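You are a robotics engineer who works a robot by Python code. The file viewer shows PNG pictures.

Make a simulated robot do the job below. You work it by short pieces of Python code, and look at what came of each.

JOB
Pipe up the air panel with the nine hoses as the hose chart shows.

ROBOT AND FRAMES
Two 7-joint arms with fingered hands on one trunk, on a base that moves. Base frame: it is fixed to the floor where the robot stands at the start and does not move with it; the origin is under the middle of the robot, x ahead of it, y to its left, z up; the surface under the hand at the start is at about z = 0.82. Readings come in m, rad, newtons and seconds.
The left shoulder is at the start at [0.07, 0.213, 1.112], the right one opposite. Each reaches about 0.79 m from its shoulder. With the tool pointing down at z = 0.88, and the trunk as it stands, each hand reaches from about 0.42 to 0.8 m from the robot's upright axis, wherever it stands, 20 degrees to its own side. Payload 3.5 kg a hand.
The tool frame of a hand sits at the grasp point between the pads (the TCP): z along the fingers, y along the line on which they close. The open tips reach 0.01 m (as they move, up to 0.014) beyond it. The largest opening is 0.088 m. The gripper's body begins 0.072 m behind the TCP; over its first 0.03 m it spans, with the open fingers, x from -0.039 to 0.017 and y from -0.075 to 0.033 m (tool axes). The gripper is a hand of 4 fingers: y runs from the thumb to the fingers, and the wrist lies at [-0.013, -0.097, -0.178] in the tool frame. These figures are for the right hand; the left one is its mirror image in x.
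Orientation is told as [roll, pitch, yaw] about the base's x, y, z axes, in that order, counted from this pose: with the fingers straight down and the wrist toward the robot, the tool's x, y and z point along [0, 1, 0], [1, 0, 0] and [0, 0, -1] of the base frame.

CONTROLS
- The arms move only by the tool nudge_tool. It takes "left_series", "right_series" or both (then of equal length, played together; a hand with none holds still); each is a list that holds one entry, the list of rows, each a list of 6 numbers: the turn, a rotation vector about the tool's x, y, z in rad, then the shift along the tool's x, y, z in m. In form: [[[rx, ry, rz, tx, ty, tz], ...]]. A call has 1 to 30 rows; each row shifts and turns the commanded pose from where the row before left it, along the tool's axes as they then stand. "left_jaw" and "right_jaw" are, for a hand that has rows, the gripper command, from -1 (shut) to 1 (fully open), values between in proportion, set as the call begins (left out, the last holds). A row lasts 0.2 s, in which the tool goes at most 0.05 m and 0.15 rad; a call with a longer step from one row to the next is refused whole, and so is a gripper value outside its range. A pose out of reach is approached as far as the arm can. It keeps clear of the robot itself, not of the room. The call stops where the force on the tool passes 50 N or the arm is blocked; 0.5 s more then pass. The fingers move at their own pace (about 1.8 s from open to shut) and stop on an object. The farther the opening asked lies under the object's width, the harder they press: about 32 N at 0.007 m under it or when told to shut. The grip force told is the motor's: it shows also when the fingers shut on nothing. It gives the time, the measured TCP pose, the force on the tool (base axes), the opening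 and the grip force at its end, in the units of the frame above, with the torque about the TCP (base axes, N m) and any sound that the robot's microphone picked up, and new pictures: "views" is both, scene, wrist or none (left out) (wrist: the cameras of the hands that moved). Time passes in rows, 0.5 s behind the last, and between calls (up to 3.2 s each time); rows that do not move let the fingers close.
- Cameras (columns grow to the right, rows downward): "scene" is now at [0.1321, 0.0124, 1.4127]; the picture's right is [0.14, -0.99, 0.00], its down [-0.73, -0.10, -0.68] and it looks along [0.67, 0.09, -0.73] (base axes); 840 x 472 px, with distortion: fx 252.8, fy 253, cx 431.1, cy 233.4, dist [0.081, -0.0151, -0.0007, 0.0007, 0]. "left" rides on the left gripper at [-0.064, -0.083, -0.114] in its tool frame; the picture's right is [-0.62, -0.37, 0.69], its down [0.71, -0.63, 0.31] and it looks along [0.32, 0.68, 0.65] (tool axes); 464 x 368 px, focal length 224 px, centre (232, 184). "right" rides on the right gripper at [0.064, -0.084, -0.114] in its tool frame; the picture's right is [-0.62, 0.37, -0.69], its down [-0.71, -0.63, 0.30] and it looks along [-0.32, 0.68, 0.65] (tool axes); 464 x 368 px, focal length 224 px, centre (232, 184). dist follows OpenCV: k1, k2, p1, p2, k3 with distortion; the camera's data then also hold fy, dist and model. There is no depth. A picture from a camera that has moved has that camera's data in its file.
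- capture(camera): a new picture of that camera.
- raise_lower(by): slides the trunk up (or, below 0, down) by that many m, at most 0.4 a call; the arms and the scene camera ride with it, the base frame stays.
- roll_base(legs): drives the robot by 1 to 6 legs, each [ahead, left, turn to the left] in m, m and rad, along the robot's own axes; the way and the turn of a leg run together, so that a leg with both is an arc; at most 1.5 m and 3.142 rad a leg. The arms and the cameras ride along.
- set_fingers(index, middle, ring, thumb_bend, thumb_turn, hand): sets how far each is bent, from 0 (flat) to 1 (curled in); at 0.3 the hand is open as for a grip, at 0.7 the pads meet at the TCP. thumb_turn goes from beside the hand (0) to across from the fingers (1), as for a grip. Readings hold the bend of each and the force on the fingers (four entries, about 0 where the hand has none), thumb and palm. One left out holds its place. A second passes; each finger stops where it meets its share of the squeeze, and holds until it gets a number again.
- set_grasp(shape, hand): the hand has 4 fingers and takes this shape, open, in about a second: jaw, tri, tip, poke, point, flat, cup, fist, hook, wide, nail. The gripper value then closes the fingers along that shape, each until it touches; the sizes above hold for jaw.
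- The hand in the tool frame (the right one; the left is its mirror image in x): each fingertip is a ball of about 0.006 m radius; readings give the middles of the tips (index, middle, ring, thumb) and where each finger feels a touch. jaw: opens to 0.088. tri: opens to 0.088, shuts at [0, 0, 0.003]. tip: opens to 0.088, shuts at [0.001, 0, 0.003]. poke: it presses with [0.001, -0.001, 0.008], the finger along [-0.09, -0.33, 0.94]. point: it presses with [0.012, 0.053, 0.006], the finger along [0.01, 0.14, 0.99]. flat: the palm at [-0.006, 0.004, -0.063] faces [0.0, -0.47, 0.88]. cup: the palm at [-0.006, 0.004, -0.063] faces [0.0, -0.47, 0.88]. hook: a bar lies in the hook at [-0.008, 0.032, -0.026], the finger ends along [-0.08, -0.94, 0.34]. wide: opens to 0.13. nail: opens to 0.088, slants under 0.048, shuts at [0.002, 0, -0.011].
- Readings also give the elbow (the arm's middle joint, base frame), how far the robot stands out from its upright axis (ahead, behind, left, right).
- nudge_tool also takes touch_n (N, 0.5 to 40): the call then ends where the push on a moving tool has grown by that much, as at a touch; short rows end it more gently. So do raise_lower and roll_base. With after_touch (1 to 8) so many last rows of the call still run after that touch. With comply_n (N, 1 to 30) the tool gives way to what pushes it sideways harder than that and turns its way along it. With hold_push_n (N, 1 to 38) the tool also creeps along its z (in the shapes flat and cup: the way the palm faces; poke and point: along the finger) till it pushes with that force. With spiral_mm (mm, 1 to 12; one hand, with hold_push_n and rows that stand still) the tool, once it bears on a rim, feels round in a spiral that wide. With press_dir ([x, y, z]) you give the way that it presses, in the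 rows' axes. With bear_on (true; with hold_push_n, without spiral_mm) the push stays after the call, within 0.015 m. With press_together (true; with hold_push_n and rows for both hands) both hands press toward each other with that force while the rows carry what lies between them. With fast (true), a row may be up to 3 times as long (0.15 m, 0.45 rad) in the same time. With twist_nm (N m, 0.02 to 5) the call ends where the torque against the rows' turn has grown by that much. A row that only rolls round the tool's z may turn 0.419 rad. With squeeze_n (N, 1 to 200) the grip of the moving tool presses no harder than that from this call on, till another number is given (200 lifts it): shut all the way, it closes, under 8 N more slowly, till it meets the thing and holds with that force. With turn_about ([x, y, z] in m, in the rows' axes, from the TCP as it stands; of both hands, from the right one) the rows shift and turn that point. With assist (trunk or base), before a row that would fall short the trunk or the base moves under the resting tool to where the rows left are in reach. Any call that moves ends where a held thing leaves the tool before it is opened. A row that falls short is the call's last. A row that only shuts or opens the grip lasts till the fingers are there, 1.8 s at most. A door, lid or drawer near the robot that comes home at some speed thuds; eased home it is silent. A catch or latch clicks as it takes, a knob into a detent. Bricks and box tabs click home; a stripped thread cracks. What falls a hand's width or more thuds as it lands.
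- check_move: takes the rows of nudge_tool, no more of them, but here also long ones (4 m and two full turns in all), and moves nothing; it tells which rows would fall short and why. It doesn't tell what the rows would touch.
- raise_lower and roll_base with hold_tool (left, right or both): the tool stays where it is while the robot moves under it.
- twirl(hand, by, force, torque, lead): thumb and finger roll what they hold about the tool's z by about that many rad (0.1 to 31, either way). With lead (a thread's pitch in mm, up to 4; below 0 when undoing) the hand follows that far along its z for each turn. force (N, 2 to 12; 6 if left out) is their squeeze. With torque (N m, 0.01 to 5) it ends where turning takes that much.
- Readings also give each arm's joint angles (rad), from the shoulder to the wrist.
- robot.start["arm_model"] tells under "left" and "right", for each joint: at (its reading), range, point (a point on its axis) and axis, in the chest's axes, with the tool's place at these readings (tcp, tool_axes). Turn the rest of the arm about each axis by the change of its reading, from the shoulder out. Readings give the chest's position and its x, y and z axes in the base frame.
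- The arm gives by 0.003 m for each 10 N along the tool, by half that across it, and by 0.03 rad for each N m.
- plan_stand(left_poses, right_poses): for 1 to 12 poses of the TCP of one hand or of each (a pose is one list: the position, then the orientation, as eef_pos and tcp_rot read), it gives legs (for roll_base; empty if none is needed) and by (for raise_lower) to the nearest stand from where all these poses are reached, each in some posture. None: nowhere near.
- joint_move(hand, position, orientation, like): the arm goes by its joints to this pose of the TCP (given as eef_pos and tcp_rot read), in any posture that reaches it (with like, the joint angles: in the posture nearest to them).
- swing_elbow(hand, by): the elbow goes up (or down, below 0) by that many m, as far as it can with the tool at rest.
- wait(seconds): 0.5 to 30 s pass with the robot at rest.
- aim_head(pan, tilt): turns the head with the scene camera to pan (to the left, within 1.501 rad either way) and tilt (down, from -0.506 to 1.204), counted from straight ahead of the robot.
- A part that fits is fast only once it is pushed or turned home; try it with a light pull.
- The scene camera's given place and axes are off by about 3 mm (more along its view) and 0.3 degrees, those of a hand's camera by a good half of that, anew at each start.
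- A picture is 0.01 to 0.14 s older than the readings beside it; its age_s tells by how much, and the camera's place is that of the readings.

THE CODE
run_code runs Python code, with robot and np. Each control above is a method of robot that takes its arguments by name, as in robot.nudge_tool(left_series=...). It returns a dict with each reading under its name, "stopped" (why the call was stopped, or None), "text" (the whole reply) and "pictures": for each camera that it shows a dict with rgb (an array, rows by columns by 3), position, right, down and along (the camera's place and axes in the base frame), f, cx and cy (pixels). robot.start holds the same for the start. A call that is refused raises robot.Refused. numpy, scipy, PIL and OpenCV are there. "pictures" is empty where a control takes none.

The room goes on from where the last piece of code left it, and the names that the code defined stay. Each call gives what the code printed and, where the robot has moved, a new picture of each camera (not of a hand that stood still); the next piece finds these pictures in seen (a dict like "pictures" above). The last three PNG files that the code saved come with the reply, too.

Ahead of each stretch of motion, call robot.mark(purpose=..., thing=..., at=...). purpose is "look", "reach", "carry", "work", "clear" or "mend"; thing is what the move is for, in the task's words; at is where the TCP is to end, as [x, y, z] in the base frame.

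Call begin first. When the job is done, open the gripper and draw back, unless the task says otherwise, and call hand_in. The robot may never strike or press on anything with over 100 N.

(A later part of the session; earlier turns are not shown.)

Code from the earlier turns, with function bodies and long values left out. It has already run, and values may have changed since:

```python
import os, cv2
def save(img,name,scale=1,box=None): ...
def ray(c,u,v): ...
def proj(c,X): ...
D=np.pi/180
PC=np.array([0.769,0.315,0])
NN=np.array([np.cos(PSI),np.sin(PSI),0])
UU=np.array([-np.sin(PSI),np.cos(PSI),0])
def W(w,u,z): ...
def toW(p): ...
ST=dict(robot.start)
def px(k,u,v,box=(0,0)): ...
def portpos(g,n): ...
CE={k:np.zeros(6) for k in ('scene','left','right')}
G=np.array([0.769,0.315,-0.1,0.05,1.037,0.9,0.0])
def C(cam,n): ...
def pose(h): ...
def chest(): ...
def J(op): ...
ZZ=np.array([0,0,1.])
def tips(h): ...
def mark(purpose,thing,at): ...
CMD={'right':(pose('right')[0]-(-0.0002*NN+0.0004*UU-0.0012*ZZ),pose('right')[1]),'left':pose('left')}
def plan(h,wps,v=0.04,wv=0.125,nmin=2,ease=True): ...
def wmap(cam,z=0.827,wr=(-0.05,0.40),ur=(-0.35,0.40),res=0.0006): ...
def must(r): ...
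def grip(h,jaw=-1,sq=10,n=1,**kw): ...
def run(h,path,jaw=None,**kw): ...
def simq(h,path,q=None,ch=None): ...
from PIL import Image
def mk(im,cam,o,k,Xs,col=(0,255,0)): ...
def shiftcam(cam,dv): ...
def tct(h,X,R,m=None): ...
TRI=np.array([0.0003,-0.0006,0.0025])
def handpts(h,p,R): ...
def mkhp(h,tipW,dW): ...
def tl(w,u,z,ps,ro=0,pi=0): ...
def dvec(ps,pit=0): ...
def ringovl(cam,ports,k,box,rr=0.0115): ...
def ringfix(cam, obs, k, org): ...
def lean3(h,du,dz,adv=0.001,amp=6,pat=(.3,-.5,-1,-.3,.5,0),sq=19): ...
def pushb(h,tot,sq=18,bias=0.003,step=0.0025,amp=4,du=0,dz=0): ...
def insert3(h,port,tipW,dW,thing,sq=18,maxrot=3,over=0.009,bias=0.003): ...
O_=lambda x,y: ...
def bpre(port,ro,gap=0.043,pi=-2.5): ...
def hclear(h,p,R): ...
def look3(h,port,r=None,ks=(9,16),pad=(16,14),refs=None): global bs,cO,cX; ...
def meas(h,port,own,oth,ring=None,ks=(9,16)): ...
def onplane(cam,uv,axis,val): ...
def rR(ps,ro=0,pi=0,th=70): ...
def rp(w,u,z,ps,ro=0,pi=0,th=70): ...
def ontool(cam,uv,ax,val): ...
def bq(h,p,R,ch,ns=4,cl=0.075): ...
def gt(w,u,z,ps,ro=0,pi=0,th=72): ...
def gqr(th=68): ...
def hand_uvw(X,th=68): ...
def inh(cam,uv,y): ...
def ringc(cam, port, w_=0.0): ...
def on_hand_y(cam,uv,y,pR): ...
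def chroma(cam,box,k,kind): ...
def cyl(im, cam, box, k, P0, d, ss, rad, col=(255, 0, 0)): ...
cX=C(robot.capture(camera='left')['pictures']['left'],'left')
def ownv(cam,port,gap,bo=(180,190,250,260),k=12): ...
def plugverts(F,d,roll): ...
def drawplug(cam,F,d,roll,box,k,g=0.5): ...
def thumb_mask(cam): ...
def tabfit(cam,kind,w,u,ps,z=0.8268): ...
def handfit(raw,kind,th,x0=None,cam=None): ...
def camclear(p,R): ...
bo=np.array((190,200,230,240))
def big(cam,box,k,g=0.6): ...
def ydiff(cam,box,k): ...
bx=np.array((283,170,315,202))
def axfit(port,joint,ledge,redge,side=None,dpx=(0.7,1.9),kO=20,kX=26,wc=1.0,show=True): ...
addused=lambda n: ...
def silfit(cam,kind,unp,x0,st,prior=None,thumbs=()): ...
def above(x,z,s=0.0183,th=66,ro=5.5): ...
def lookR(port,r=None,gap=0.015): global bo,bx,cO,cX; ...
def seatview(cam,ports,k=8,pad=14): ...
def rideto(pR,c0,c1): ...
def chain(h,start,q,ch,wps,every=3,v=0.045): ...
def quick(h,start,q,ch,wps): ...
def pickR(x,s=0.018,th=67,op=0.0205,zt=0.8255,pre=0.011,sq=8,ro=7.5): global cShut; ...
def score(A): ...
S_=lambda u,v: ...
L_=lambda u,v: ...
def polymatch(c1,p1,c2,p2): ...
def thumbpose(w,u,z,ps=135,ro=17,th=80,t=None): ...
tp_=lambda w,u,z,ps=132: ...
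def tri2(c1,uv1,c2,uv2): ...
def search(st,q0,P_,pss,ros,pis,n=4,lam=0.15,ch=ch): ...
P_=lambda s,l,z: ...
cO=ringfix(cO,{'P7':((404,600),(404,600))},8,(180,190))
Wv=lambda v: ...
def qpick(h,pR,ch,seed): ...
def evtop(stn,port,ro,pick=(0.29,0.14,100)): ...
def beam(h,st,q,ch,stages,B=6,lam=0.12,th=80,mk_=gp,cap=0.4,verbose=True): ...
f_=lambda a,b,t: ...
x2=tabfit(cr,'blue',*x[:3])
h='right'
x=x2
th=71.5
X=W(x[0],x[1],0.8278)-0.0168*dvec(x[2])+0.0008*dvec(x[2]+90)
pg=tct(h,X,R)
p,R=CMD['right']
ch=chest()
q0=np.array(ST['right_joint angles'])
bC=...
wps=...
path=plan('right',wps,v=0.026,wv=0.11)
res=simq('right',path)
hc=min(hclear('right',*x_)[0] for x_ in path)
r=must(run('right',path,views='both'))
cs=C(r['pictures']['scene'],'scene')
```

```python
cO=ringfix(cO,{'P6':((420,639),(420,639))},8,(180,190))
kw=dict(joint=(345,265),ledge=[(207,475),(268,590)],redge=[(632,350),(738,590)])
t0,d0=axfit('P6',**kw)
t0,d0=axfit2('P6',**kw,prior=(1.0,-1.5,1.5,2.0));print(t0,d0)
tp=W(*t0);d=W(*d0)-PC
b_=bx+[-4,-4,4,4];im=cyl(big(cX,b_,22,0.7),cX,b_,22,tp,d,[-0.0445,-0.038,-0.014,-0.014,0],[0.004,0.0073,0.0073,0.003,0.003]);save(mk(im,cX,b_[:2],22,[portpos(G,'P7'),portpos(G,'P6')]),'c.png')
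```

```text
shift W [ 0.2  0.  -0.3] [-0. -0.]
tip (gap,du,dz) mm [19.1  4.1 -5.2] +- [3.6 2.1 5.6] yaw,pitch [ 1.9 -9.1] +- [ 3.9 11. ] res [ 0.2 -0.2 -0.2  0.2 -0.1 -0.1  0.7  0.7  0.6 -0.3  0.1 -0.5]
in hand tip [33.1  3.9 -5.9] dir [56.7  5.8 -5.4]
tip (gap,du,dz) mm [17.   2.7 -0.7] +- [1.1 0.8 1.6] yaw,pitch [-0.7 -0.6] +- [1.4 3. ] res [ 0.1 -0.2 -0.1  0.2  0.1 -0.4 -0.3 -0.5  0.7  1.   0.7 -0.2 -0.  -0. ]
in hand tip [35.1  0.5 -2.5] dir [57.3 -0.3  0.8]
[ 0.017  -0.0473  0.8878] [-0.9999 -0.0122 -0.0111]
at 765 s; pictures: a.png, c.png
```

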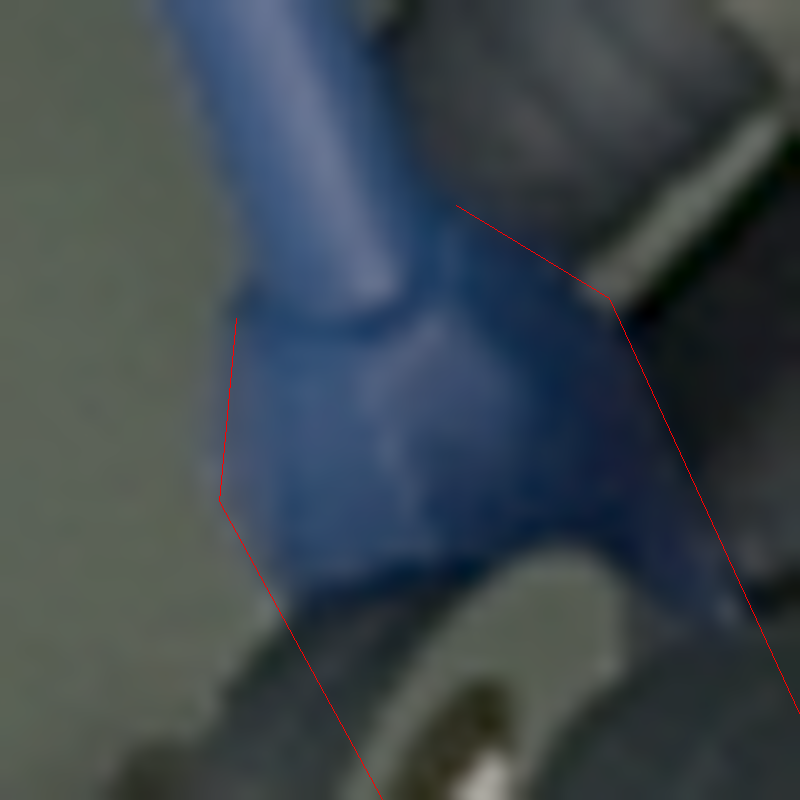

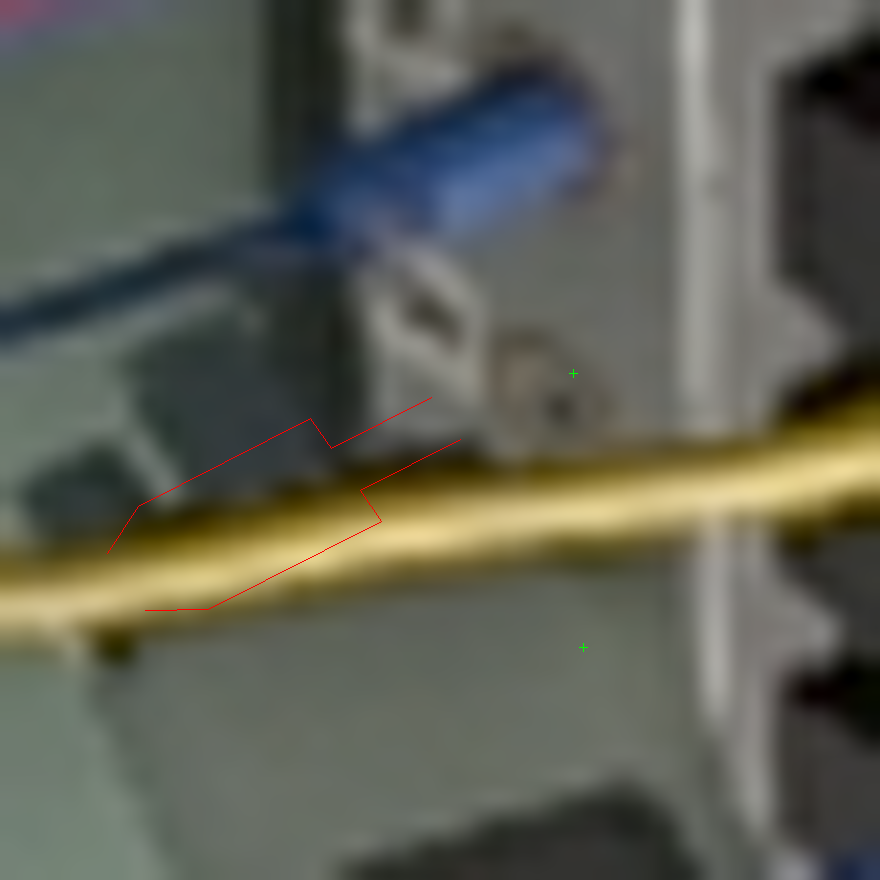

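```python
p,R=pose('right');c0=C(cO['raw'],'right');th=66*D;B=np.stack([[-np.sin(th),0,np.cos(th)],[0,1,0],[-np.cos(th),0,-np.sin(th)]],1)
print(TRI,'cam in tool',R.T@(c0['position']-p),'age',cO['raw'].get('age_s'))
for nm,uv in (('P7',(278,315)),('now',(345,265))):
    o,d=ray(c0,*px(20,*uv,bo[:2]));o=(R.T@(o-p)-TRI*[1,0,1])@B*1000;d=(R.T@d)@B
    print(nm,[np.round(o+d*(y-o[1])/d[1],1).tolist() for y in (-2,0,2)])
print(np.round((np.array(ST['right_fingertips'])[[0,1,3]]-TRI*[1,0,1])@B*1000,1))
r2=robot.capture(camera='right');print({k:r2[k] for k in ('right_eef_pos','right_tcp_rot','right_fingertips') if k in r2},ST['right_eef_pos'])
c2=C(r2['pictures']['right'],'right');print(toW(c2['position'])-toW(c0['position']))
save(np.hstack([mk(big(c_,(185,195,255,295),9,0.5),c_,(185,195),9,[portpos(G,'P6')]) for c_ in (c0,c2)]),'a.png')
```

```text
[ 0.0003 -0.0006  0.0025] cam in tool [ 0.0615 -0.0814 -0.1117] age 0.027
P7 [[-9.6, -2.0, -4.3], [-7.3, 0.0, -6.4], [-5.0, 2.0, -8.5]]
now [[-12.3, -2.0, -0.5], [-10.1, 0.0, -2.5], [-7.8, 2.0, -4.6]]
[[ -6.2  10.9  -3. ]
 [  6.5  11.3   2.9]
 [  2.7 -11.4   1.4]]
{} [0.7184, 0.2764, 0.8936]
[0. 0. 0.]
at 765 s; pictures: a.png
```

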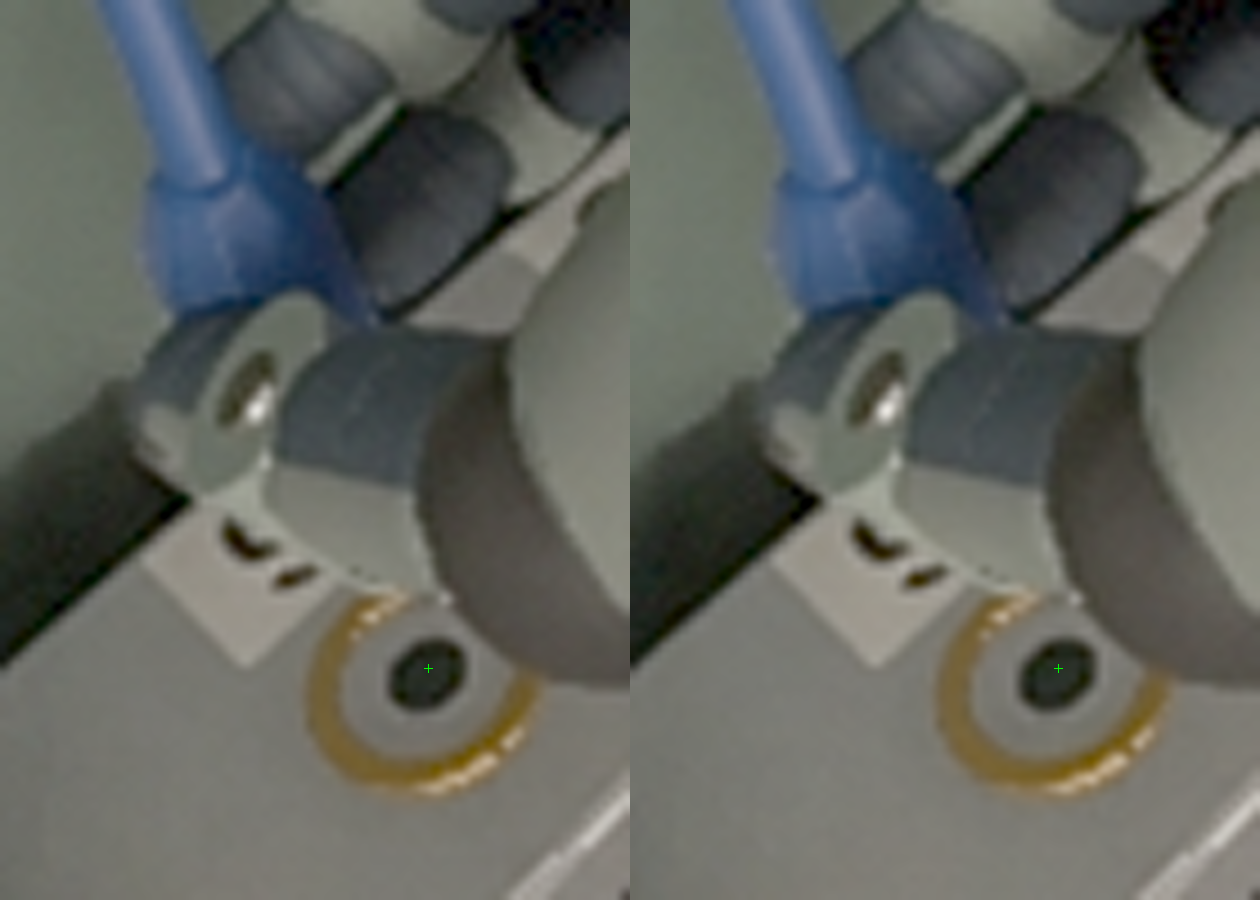

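```python
raw=cO['raw']; print('raw cam in tool',R.T@(np.array(raw['position'])-p),R.T@np.array(raw['along']),R.T@np.array(raw['right'])); print(CE['right'])
print(ST['text'][:1500])
```

```text
raw cam in tool [ 0.0637 -0.0828 -0.1127] [-0.3247  0.6824  0.655 ] [-0.6208  0.3688 -0.6919]
[ 0.0012  0.001   0.0024 -0.0029  0.0017 -0.0029]
time: 765.4
left_eef_pos: [0.4965, 0.6878, 1.1676]
left_tcp_rot: [-0.304, 1.361, 1.669]
left_contact_force: [-0.2, 0.6, 0.1]
left_wrist_torque: [-0.01, 0.02, 0.03]
left_width: 0.0285
left_grip_force: 0.1
left_shape: tip
left_bend: [0.56, 0.93, 0.95, 0.56, 1.0]
left_finger forces: [0.0, 0.1, 0.1, 0.0, 0.0, 0.0]
left_fingertips: [[0.0, 0.0196, 0.0035], [0.0077, -0.0031, -0.0407], [0.0212, -0.0061, -0.0468], [0.0003, -0.0209, 0.0022]]
left_joint angles: [2.623, 0.794, 0.377, 2.166, 0.157, -0.463, 1.541]
left_elbow: [0.1876, 0.9329, 1.4508]
right_eef_pos: [0.7184, 0.2764, 0.8936]
right_tcp_rot: [-0.389, 0.482, 1.464]
right_contact_force: [-0.7, 0.2, 0.8]
right_wrist_torque: [-0.03, 0.02, -0.02]
right_width: 0.0095
right_grip_force: 5.8
right_shape: tri
right_bend: [0.65, 0.66, 1.0, 0.66, 1.0]
right_finger forces: [3.2, 1.6, 0.0, 0.1, 4.6, 0.0]
right_fingertips: [[0.0072, 0.0109, 0.0027], [-0.0068, 0.0113, 0.0025], [-0.0211, -0.0025, -0.055], [-0.0027, -0.0114, 0.0023]]
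right_touch: [[0.0066, 0.0073, 0.0032], [-0.0062, 0.0076, 0.0062], -, [-0.0007, -0.0065, 0.0024]]
right_joint angles: [1.881, 0.424, 0.117, 1.405, 0.028, -0.15, -1.852]
right_elbow: [0.4964, 0.2368, 1.332]
right joints allow a turn about the tool's z of: [4.014, -1.745]
trunk travel left (down, up): [-0.843, -0.003]
robot x, y, heading: [0.0926, 0.4802, 0.243]
stands out: [0.591, 0.265, 0.493, 0.395]
chest position: [0.097, 0.4799, 1.279]
chest axes: [[0.9709, 0.2393, -0.0033], [-0.2393, 0.9709, 0.0], [0.0032, 0.00
at 765 s; pictures: none, as the robot has not moved
```

```python
t0,d0=axfit2('P6',**kw,prior=(0.5,-0.5,1.5,1.6),show=False)
mark('carry','blue hose plug into port 6',pose('right')[0]+0.02*NN)
hp,ok=insert3('right','P6',t0,d0,'blue hose plug into port 6');print('OK',ok)
```

```text
tip (gap,du,dz) mm [16.7  2.4  0.6] +- [1.  0.8 1.4] yaw,pitch [-1.2  1.6] +- [1.4 2.7] res [ 0.  -0.2 -0.   0.2  0.2 -0.6 -0.6 -0.7  0.6  1.1  0.7 -0.3 -0.1  0.1]
in hand tip [35.4 -0.3 -1.6] dir [57.2 -1.8  2.5]
T [-0.0312 -0.0002  0.0184] d [-0.93  -0.031  0.366]
right W[ 0.032  -0.047   0.8952] F[-3.4, 0.6, 0.5] w0.0098 grip8.6 stop=None err [1.3 1.3 1.1] 0.009 
   q [ 1.83  0.42  0.12  1.26  0.01 -0.28 -1.86] elb [ 0.26 -0.1   1.32] chart [0.278, 0.148, 0.147, 0.156, 0.123] chestz 1.2788
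   gq3 (out,fwd) [(1.1, -0.3), (1.9, 0.5), (1.3, 2.3)] ff [3.8, 1.9, 0.0, 0.1, 5.4, 0.0] tips [[7.2, 10.9, 2.7], [-6.8, 11.3, 2.5], [-1.3, -9.6, 1.7]] w 0.0098 grip 8.6
tip now [-0.0038 -0.0489  0.8897]
OK False
at 767 s; pictures: scene, right
```

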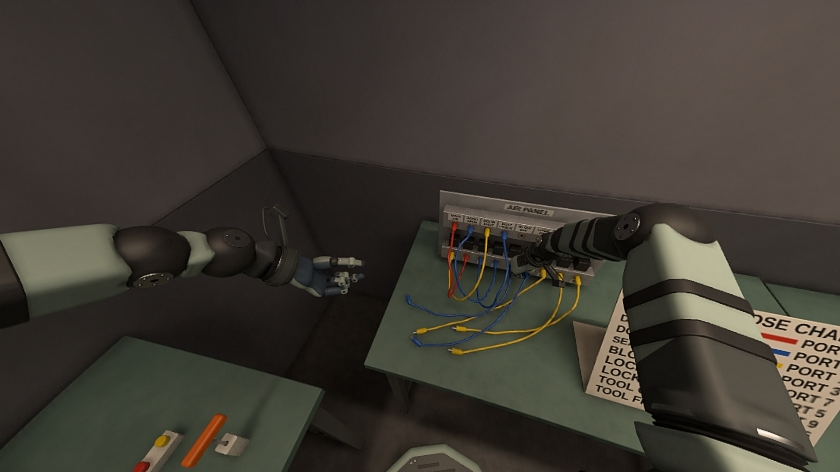

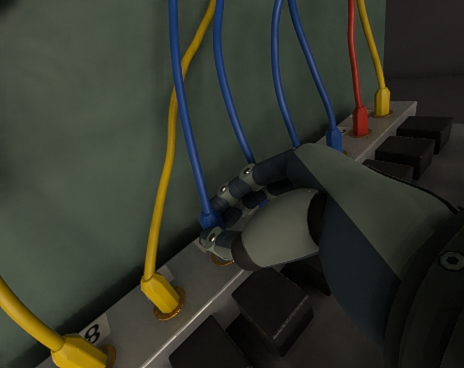

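```python
c1=C(seen['right'],'right') if 'position' in seen['right'] else None
c1=shiftcam(c1,cO['position']-C(cO['raw'],'right')['position']);b_=np.array((185,195,245,275));k=12
ims=[]
for dep in (0.001,0.004):
    im=cyl(big(c1,b_,k,0.5),c1,b_,k,portpos(G,'P6')+dep*NN,NN,[-0.0445,-0.038,-0.014],[0.004,0.0073,0.0073])
    ring=proj(c1,np.array([portpos(G,'P6')+0.0115*(np.cos(a)*UU+np.sin(a)*ZZ) for a in np.linspace(0,2*np.pi,40)]));cv2.polylines(im,[np.round((ring-b_[:2]+.5)*k-.5).astype(np.int32)],False,(0,255,0),1);ims.append(im)
save(np.hstack(ims),'a.png');save(np.hstack([big(cO,bo,20,0.5),big(c1,bo,20,0.5)]),'b.png');print(ST['right_wrist_torque'],toW(PC+np.array(ST['right_contact_force'])))
```

```text
[0.0, -0.02, -0.04] [3.4446 0.2345 0.5   ]
at 767 s; pictures: a.png, b.png
```

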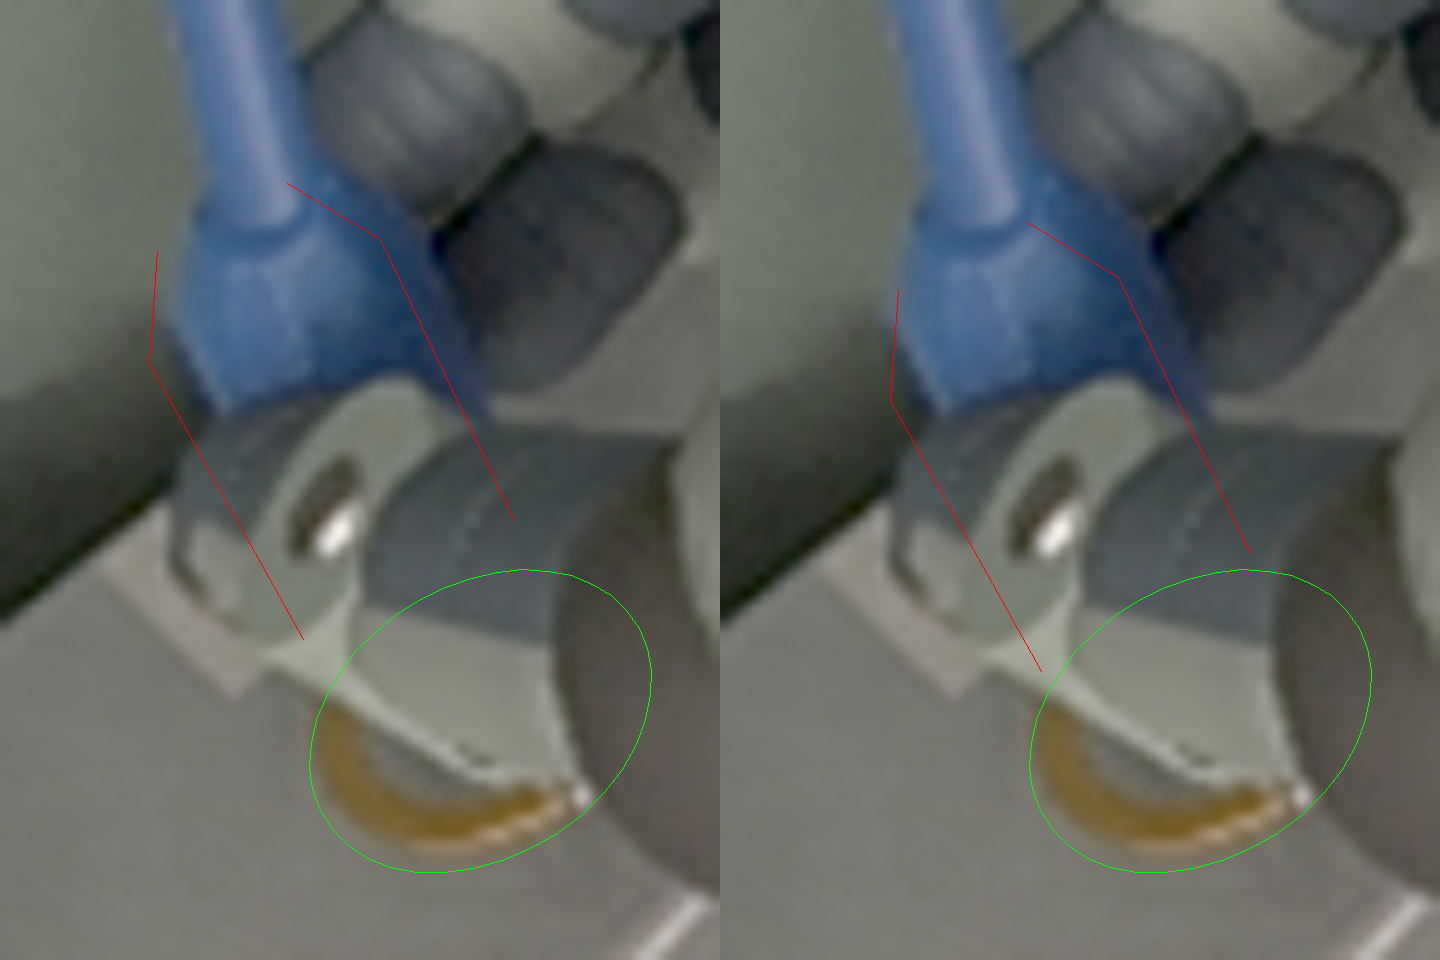

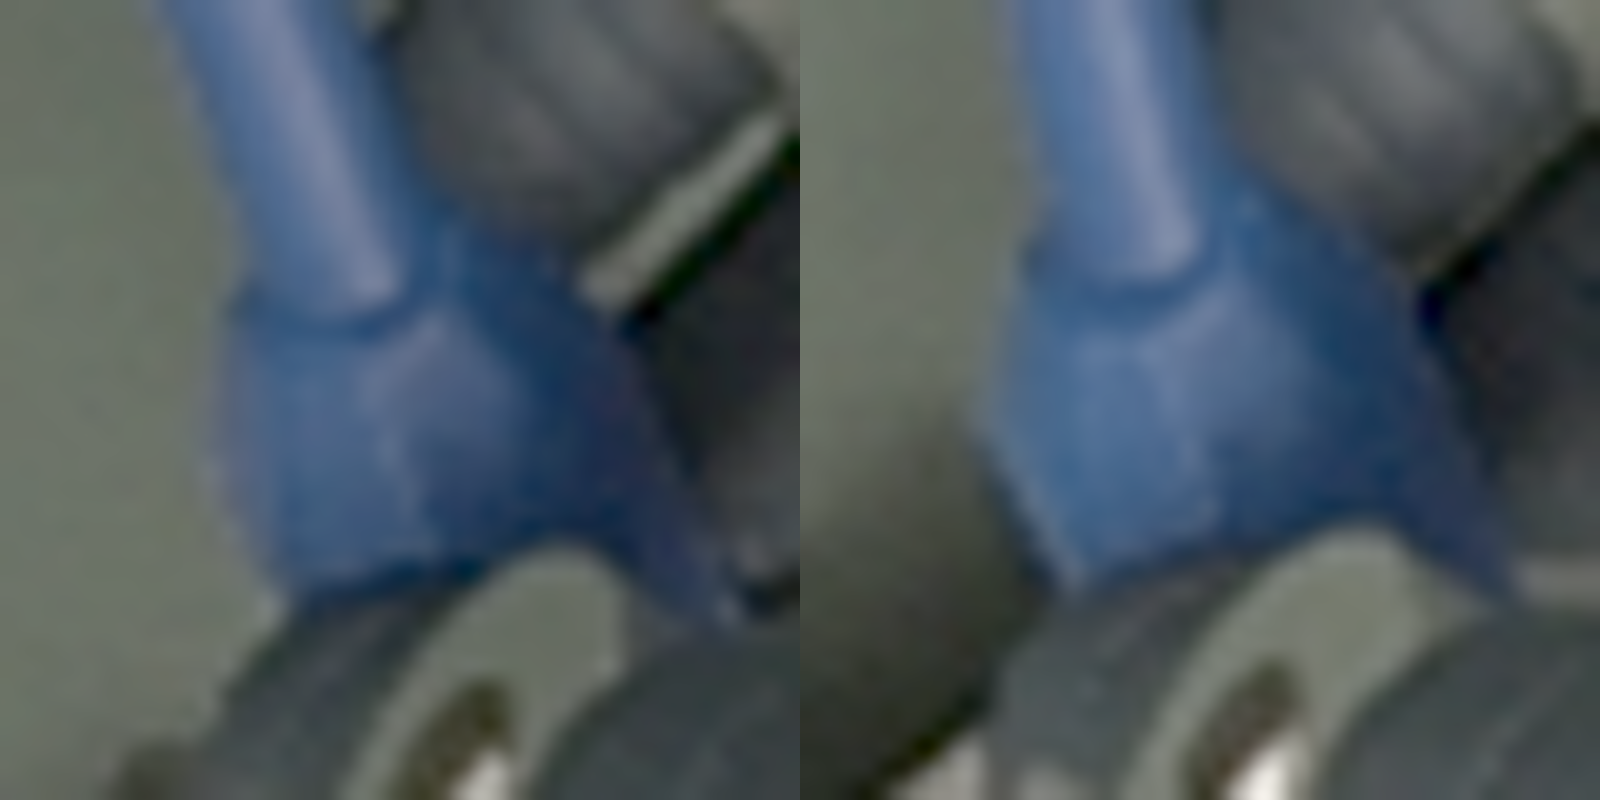

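```python
cO_old=cO;c1['raw']=seen['right'];cO=c1
kw2=dict(joint=(335,225),ledge=[(185,430),(262,575)],redge=[(628,320),(722,580)])
t1,d1=axfit2('P6',**kw2,prior=(0.5,-0.5,1.5,1.6))
t1b,d1b=axfit2('P6',**kw2,prior=(2,-4,1.5,1.6),show=False)
v=W(*t1)-cO['position'];print('ray',toW(PC+v/np.linalg.norm(v)))
```

```text
tip (gap,du,dz) mm [0.1 1.2 0.3] +- [0.9 0.7 1.4] yaw,pitch [-1.  -2.2] +- [1.3 2.5] res [ 0.2 -0.1  0.3 -0.2  0.9 -0.9 -0.2 -1.2 -1.1  0.5 -1.1  0.  -0.1 -0.1]
in hand tip [31.6  0.3 -2.5] dir [57.3 -1.6  0.2]
tip (gap,du,dz) mm [ 1.2  1.9 -2.4] +- [1.1 0.7 1.3] yaw,pitch [ 0.2 -7.2] +- [1.3 2.7] res [ 0.4 -0.2  0.3 -0.3  0.7 -0.5  0.2 -0.4 -0.8  0.2 -0.8  0.1  0.  -0.4]
in hand tip [30.7  2.2 -4.7] dir [57.2  1.8 -3.7]
ray [-0.7269  0.1967 -0.658 ]
at 767 s; pictures: a.png
```

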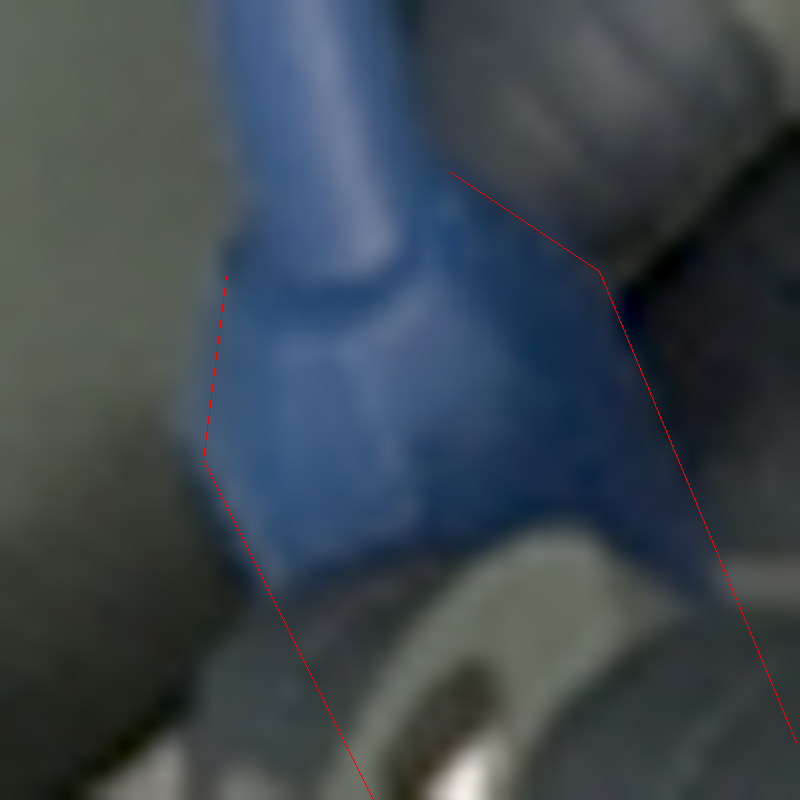

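```python
h='right';p,R=pose(h);hp=mkhp(h,t1,d1);mark('work','blue hose plug into port 6',p+0.014*NN)
r=pushb(h,0.014+0.009-max(0,(CMD[h][0]-p)@NN)*0.5,sq=18,bias=0.003,du=-0.0015,dz=-0.0005);ok='snap' in r['text'];p,R=pose(h);print(ok,'tip now',toW(p+R@hp['T']))
```

```text
right W[ 0.0151 -0.0502  0.8965] F[-13.0, 4.0, 3.5] w0.0086 grip17.9 stop=None err [6.8 2.2 1.5] 0.008 
   q [ 1.78  0.4   0.12  1.12 -0.01 -0.38 -1.84] elb [ 0.26 -0.1   1.31] chart [0.268, 0.152, 0.152, 0.166, 0.13] chestz 1.2778
   extra: []
F w,u,z [13.3521  2.5928  3.5   ]
   gq3 (out,fwd) [(-0.9, -0.2), (3.6, 4.7), (0.8, -0.7)] ff [8.8, 11.0, 0.0, 0.0, 18.4, 0.0] tips [[7.9, 13.0, 4.1], [-6.8, 11.3, 2.5], [5.5, -7.2, 0.9]] w 0.0086 grip 17.9
False tip now [-0.0166 -0.052   0.8897]
at 770 s; pictures: scene, right
```

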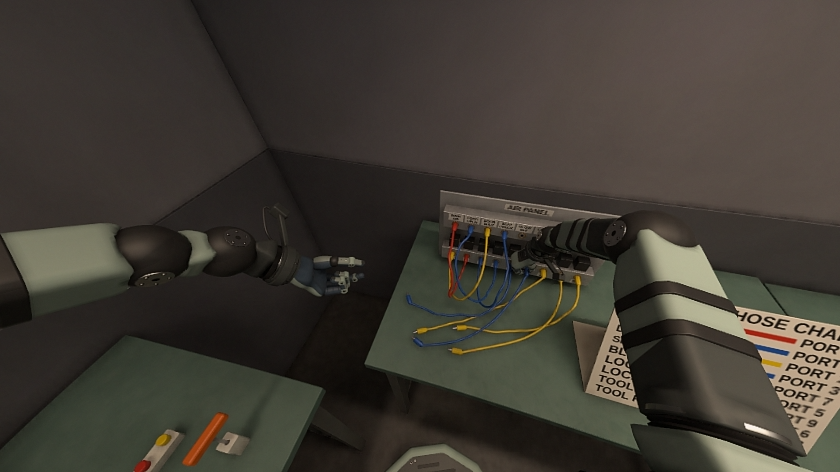

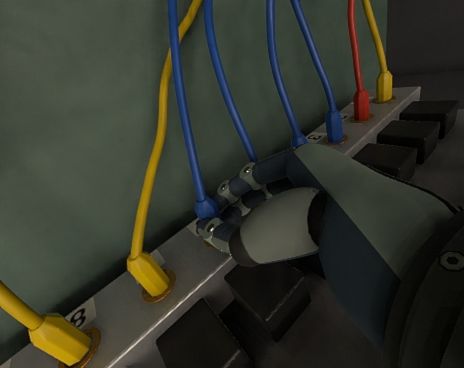

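```python
c1=C(seen['right'],'right');c1['raw']=seen['right'];b_=np.array((180,180,245,265));k=11
ims=[]
for dep in (0.007,0.014):
    ims.append(cyl(big(c1,b_,k,0.5),c1,b_,k,portpos(G,'P6')+dep*NN,NN,[-0.0445,-0.038,-0.014],[0.004,0.0073,0.0073]))
save(np.hstack(ims),'a.png');save(seatview(c1,['P7','P8'],k=7),'b.png');print(ST['right_wrist_torque'],ST['right_finger forces'],ST['right_touch'])
print(np.round(toW(tips('right')),4));print(np.round(toW(np.array([x for x in ST['right_touch'] if x is not None])@pose('right')[1].T+pose('right')[0]),4))
Wp=toW(handpts('right',*pose('right')));m=Wp[:,2]>0.91;print(Wp[m][Wp[m][:,0].argmin()])
```

```text
[0.01, 0.04, 0.08] [8.8, 11.0, 0.0, 0.0, 18.4, 0.0] [[0.0079, 0.01, 0.0032], [-0.003, 0.0076, 0.007], None, [0.0047, -0.0032, 0.0015]]
[[ 0.0215 -0.042   0.8846]
 [ 0.0083 -0.0399  0.8912]
 [ 0.015  -0.0248  0.9497]
 [ 0.0197 -0.058   0.8975]]
[[ 0.0217 -0.0443  0.8868]
 [ 0.0101 -0.0459  0.888 ]
 [ 0.0189 -0.0546  0.8953]]
[-0.0095 -0.0452  0.9466]
at 770 s; pictures: a.png, b.png
```

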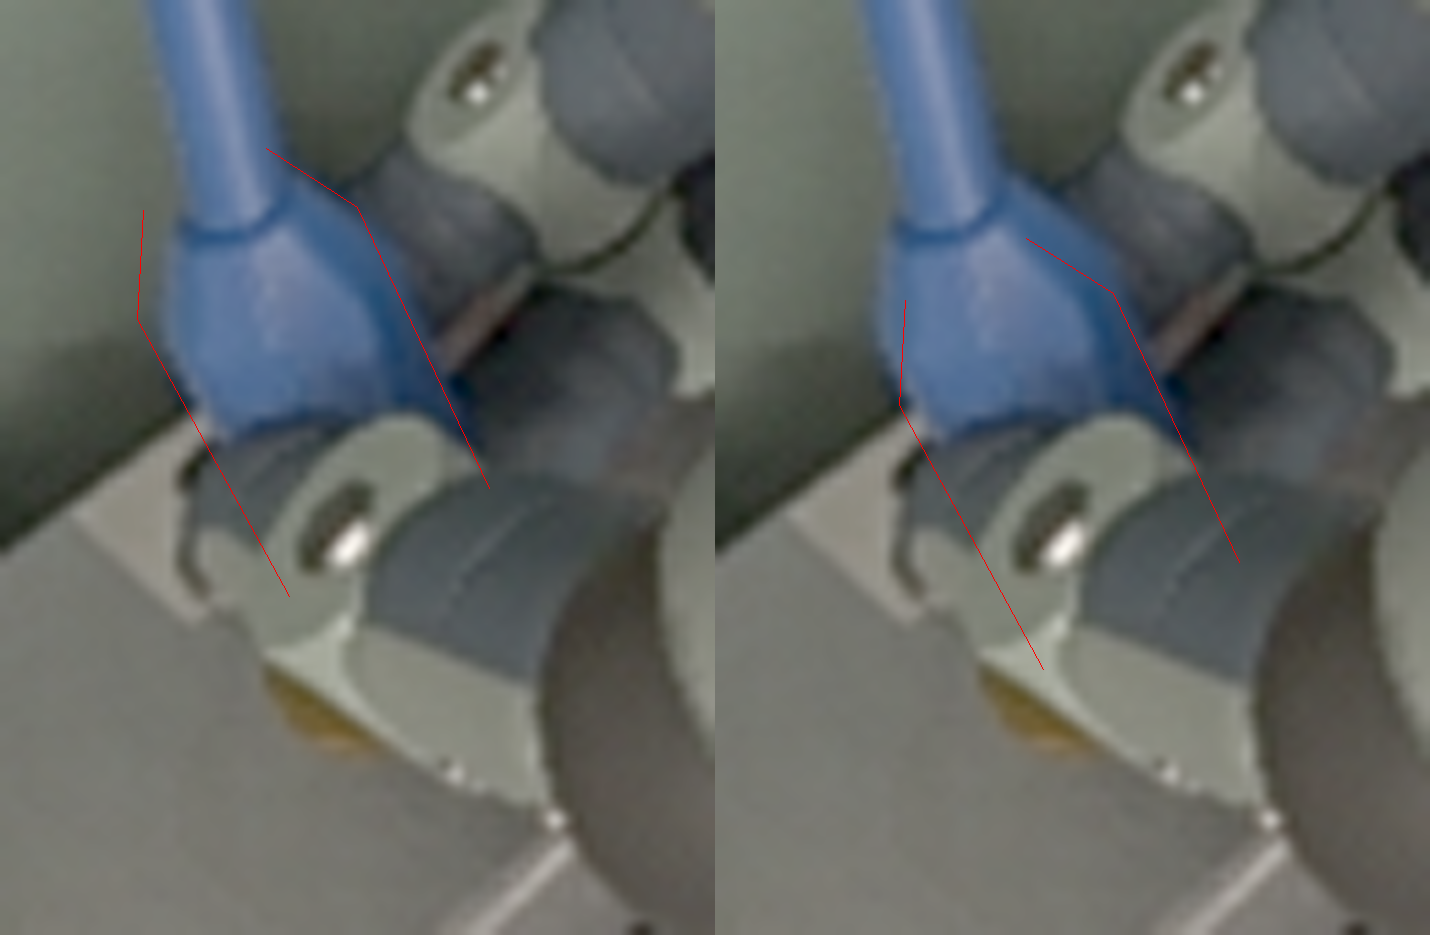

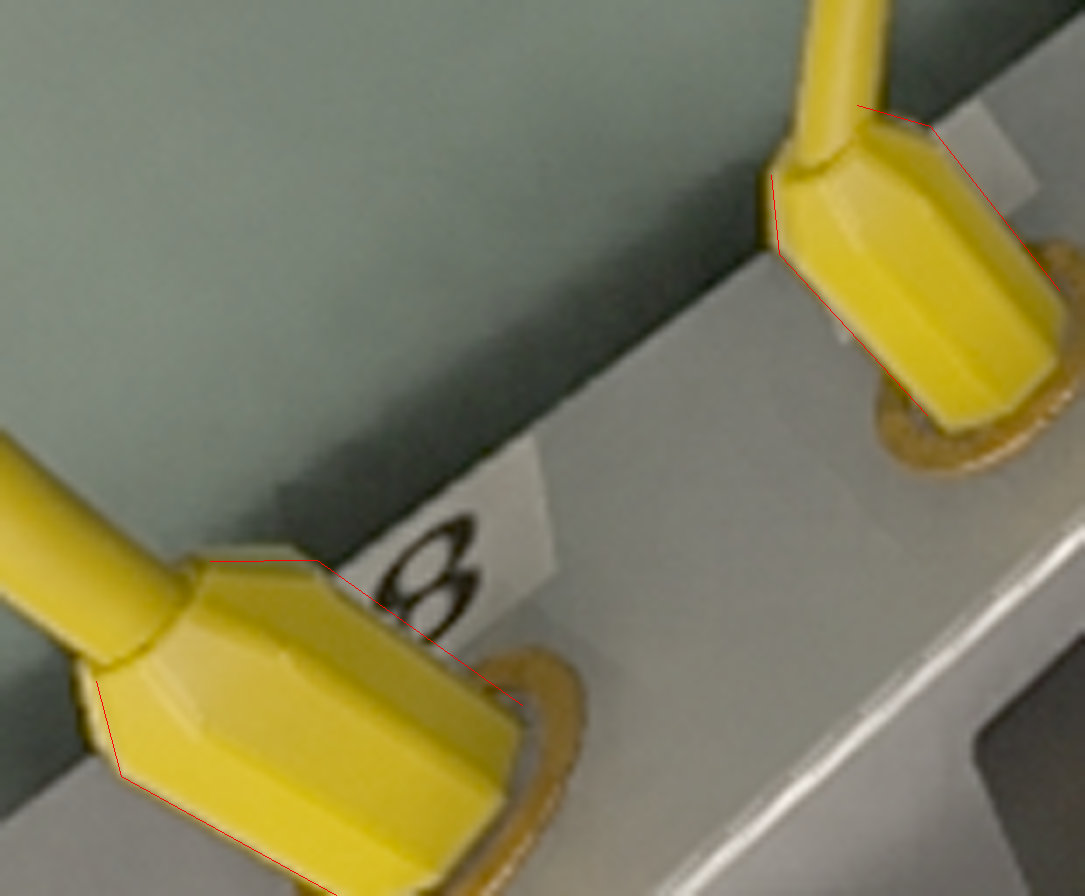

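```python
r=lean3('right',0.0022,0.0018,adv=0.0025,amp=6,sq=21);print('snap' in r['text'],ST['right_wrist_torque'])
c1=C(robot.capture(camera='right')['pictures']['right'],'right');b_=np.array((180,180,245,265));k=11
save(np.hstack([cyl(big(c1,b_,k,0.5),c1,b_,k,portpos(G,'P6')+dep*NN,NN,[-0.0445,-0.038,-0.014],[0.004,0.0073,0.0073]) for dep in (0.009,0.014)]),'a.png')
```

```text
right W[ 0.015  -0.049   0.8962] F[-16.8, 0.0, 1.6] w0.0094 grip20.6 stop=None err [ 9.1  1.2 -0.6] 0.015 
   q [ 1.77  0.4   0.12  1.1  -0.02 -0.4  -1.83] elb [ 0.26 -0.1   1.3 ] chart [0.266, 0.15, 0.15, 0.166, 0.13] chestz 1.2785
   extra: []
F w,u,z [16.7045 -1.7892  1.6   ]
   gq3 (out,fwd) [(-0.4, -0.2), (5.1, 0.2), (-0.4, 0.3)] ff [10.0, 19.2, 0.0, 0.0, 22.3, 0.0] tips [[7.1, 13.2, 4.0], [-9.0, 9.7, 3.4], [3.8, -7.1, 2.0]] w 0.0094 grip 20.6
False [0.0, 0.16, 0.09]
at 772 s; pictures: scene, a.png
```

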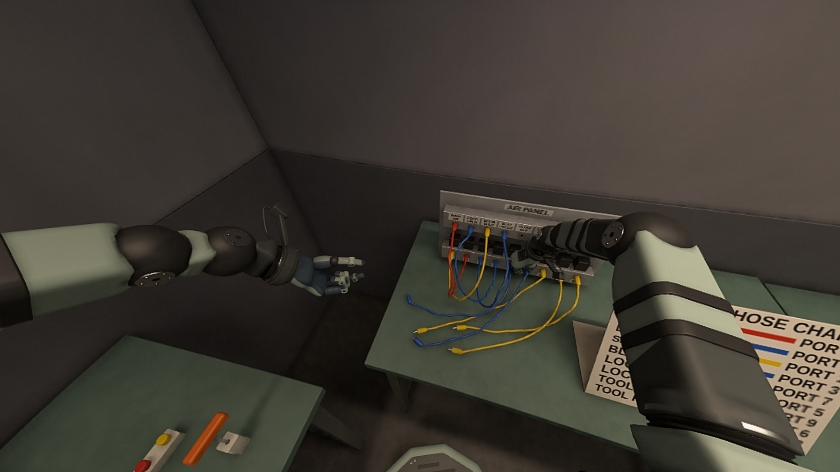

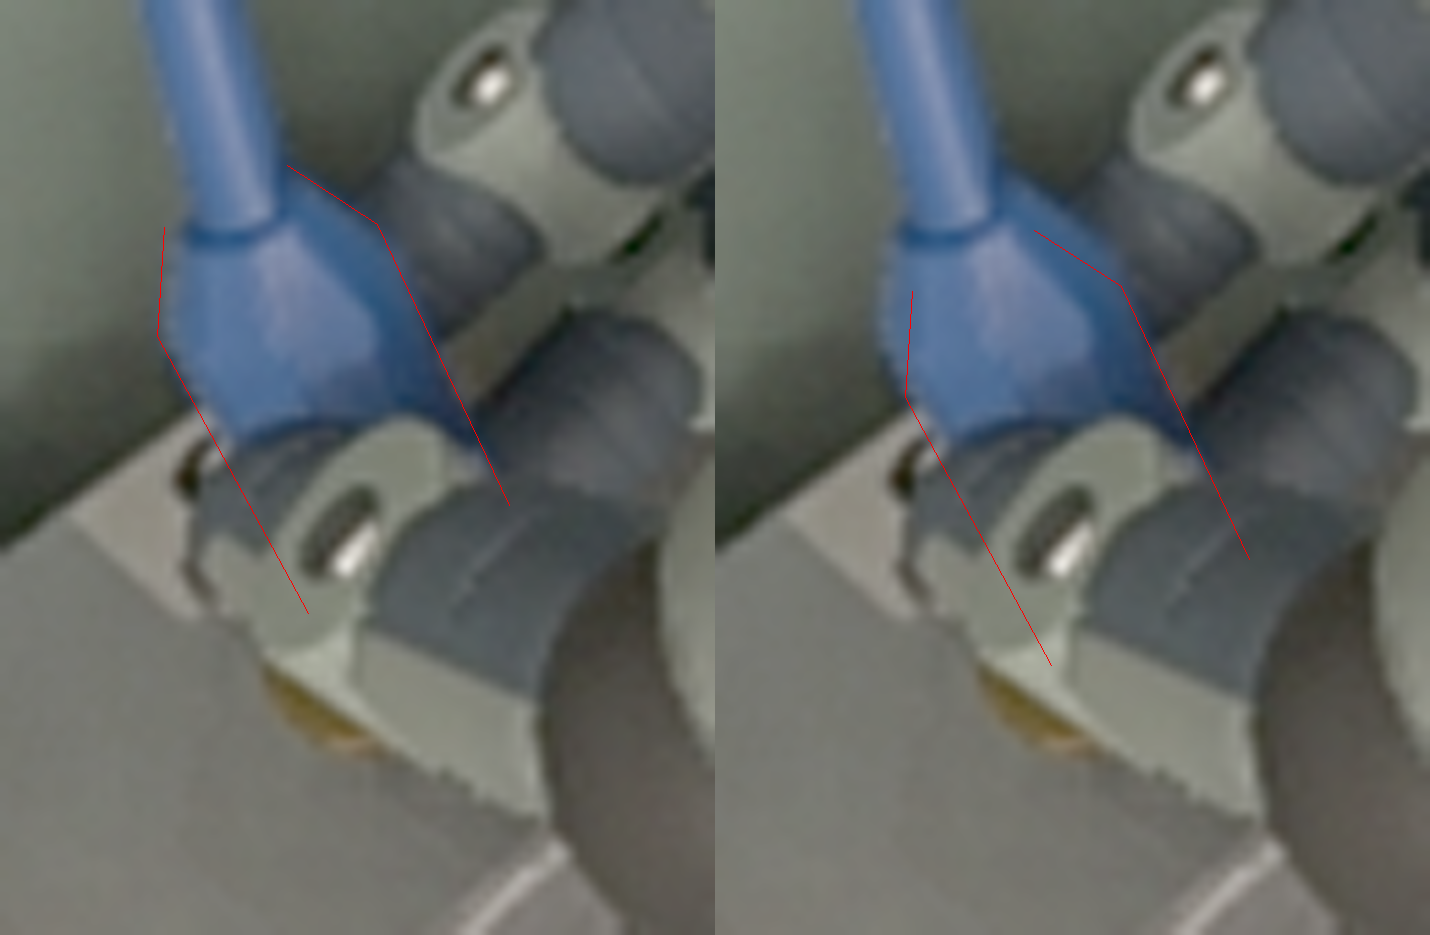

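```python
h='right';p0,R0=CMD[h];pm=pose(h)[0]
R=rR(0,-28,0,66);up=R@np.array([-np.cos(66*D),0,-np.sin(66*D)]);pg=tct(h,portpos(G,'P6')-0.0245*NN+0.0008*up,R)
mark('mend','blue hose plug in port 6: grip it further back',pg)
pb=p0-((p0-pm)@NN)*NN
r=run(h,[(p0*0.4+pb*0.6,R0),(pb-0.001*NN,R0),(pb-0.002*NN,R0),(0.5*(pb+pg),R),(pg,R),(pg,R)],jaw=J(0.019),views='wrist')
print(np.round(toW(tips(h))[[0,1,3]],4).tolist(),ST['right_finger forces'])
c1=C(r['pictures']['right'],'right');b_=np.array((180,185,255,285));k=9
save(np.hstack([mk(cyl(big(c1,b_,k,0.5),c1,b_,k,portpos(G,'P6')+dep*NN,NN,[-0.0445,-0.038,-0.014],[0.004,0.0073,0.0073]),c1,b_[:2],k,[portpos(G,'P6')]) for dep in (0.009,0.014)]),'a.png')
```

```text
right W[ 0.0238 -0.0483  0.894 ] F[0.5, -2.4, 4.4] w0.0196 grip0.1 stop=None err [-1.5 -0.4  3. ] 0.012 
   q [ 1.84  0.43  0.13  1.28  0.02 -0.2  -1.87] elb [ 0.27 -0.11  1.32] chart [0.275, 0.147, 0.146, 0.156, 0.127] chestz 1.2765
[[0.0282, -0.0369, 0.8819], [0.0149, -0.0371, 0.8899], [0.027, -0.0604, 0.8975]] [0.0, 6.1, 0.1, 0.1, 0.1, 0.0]
at 773 s; pictures: scene, right, a.png
```

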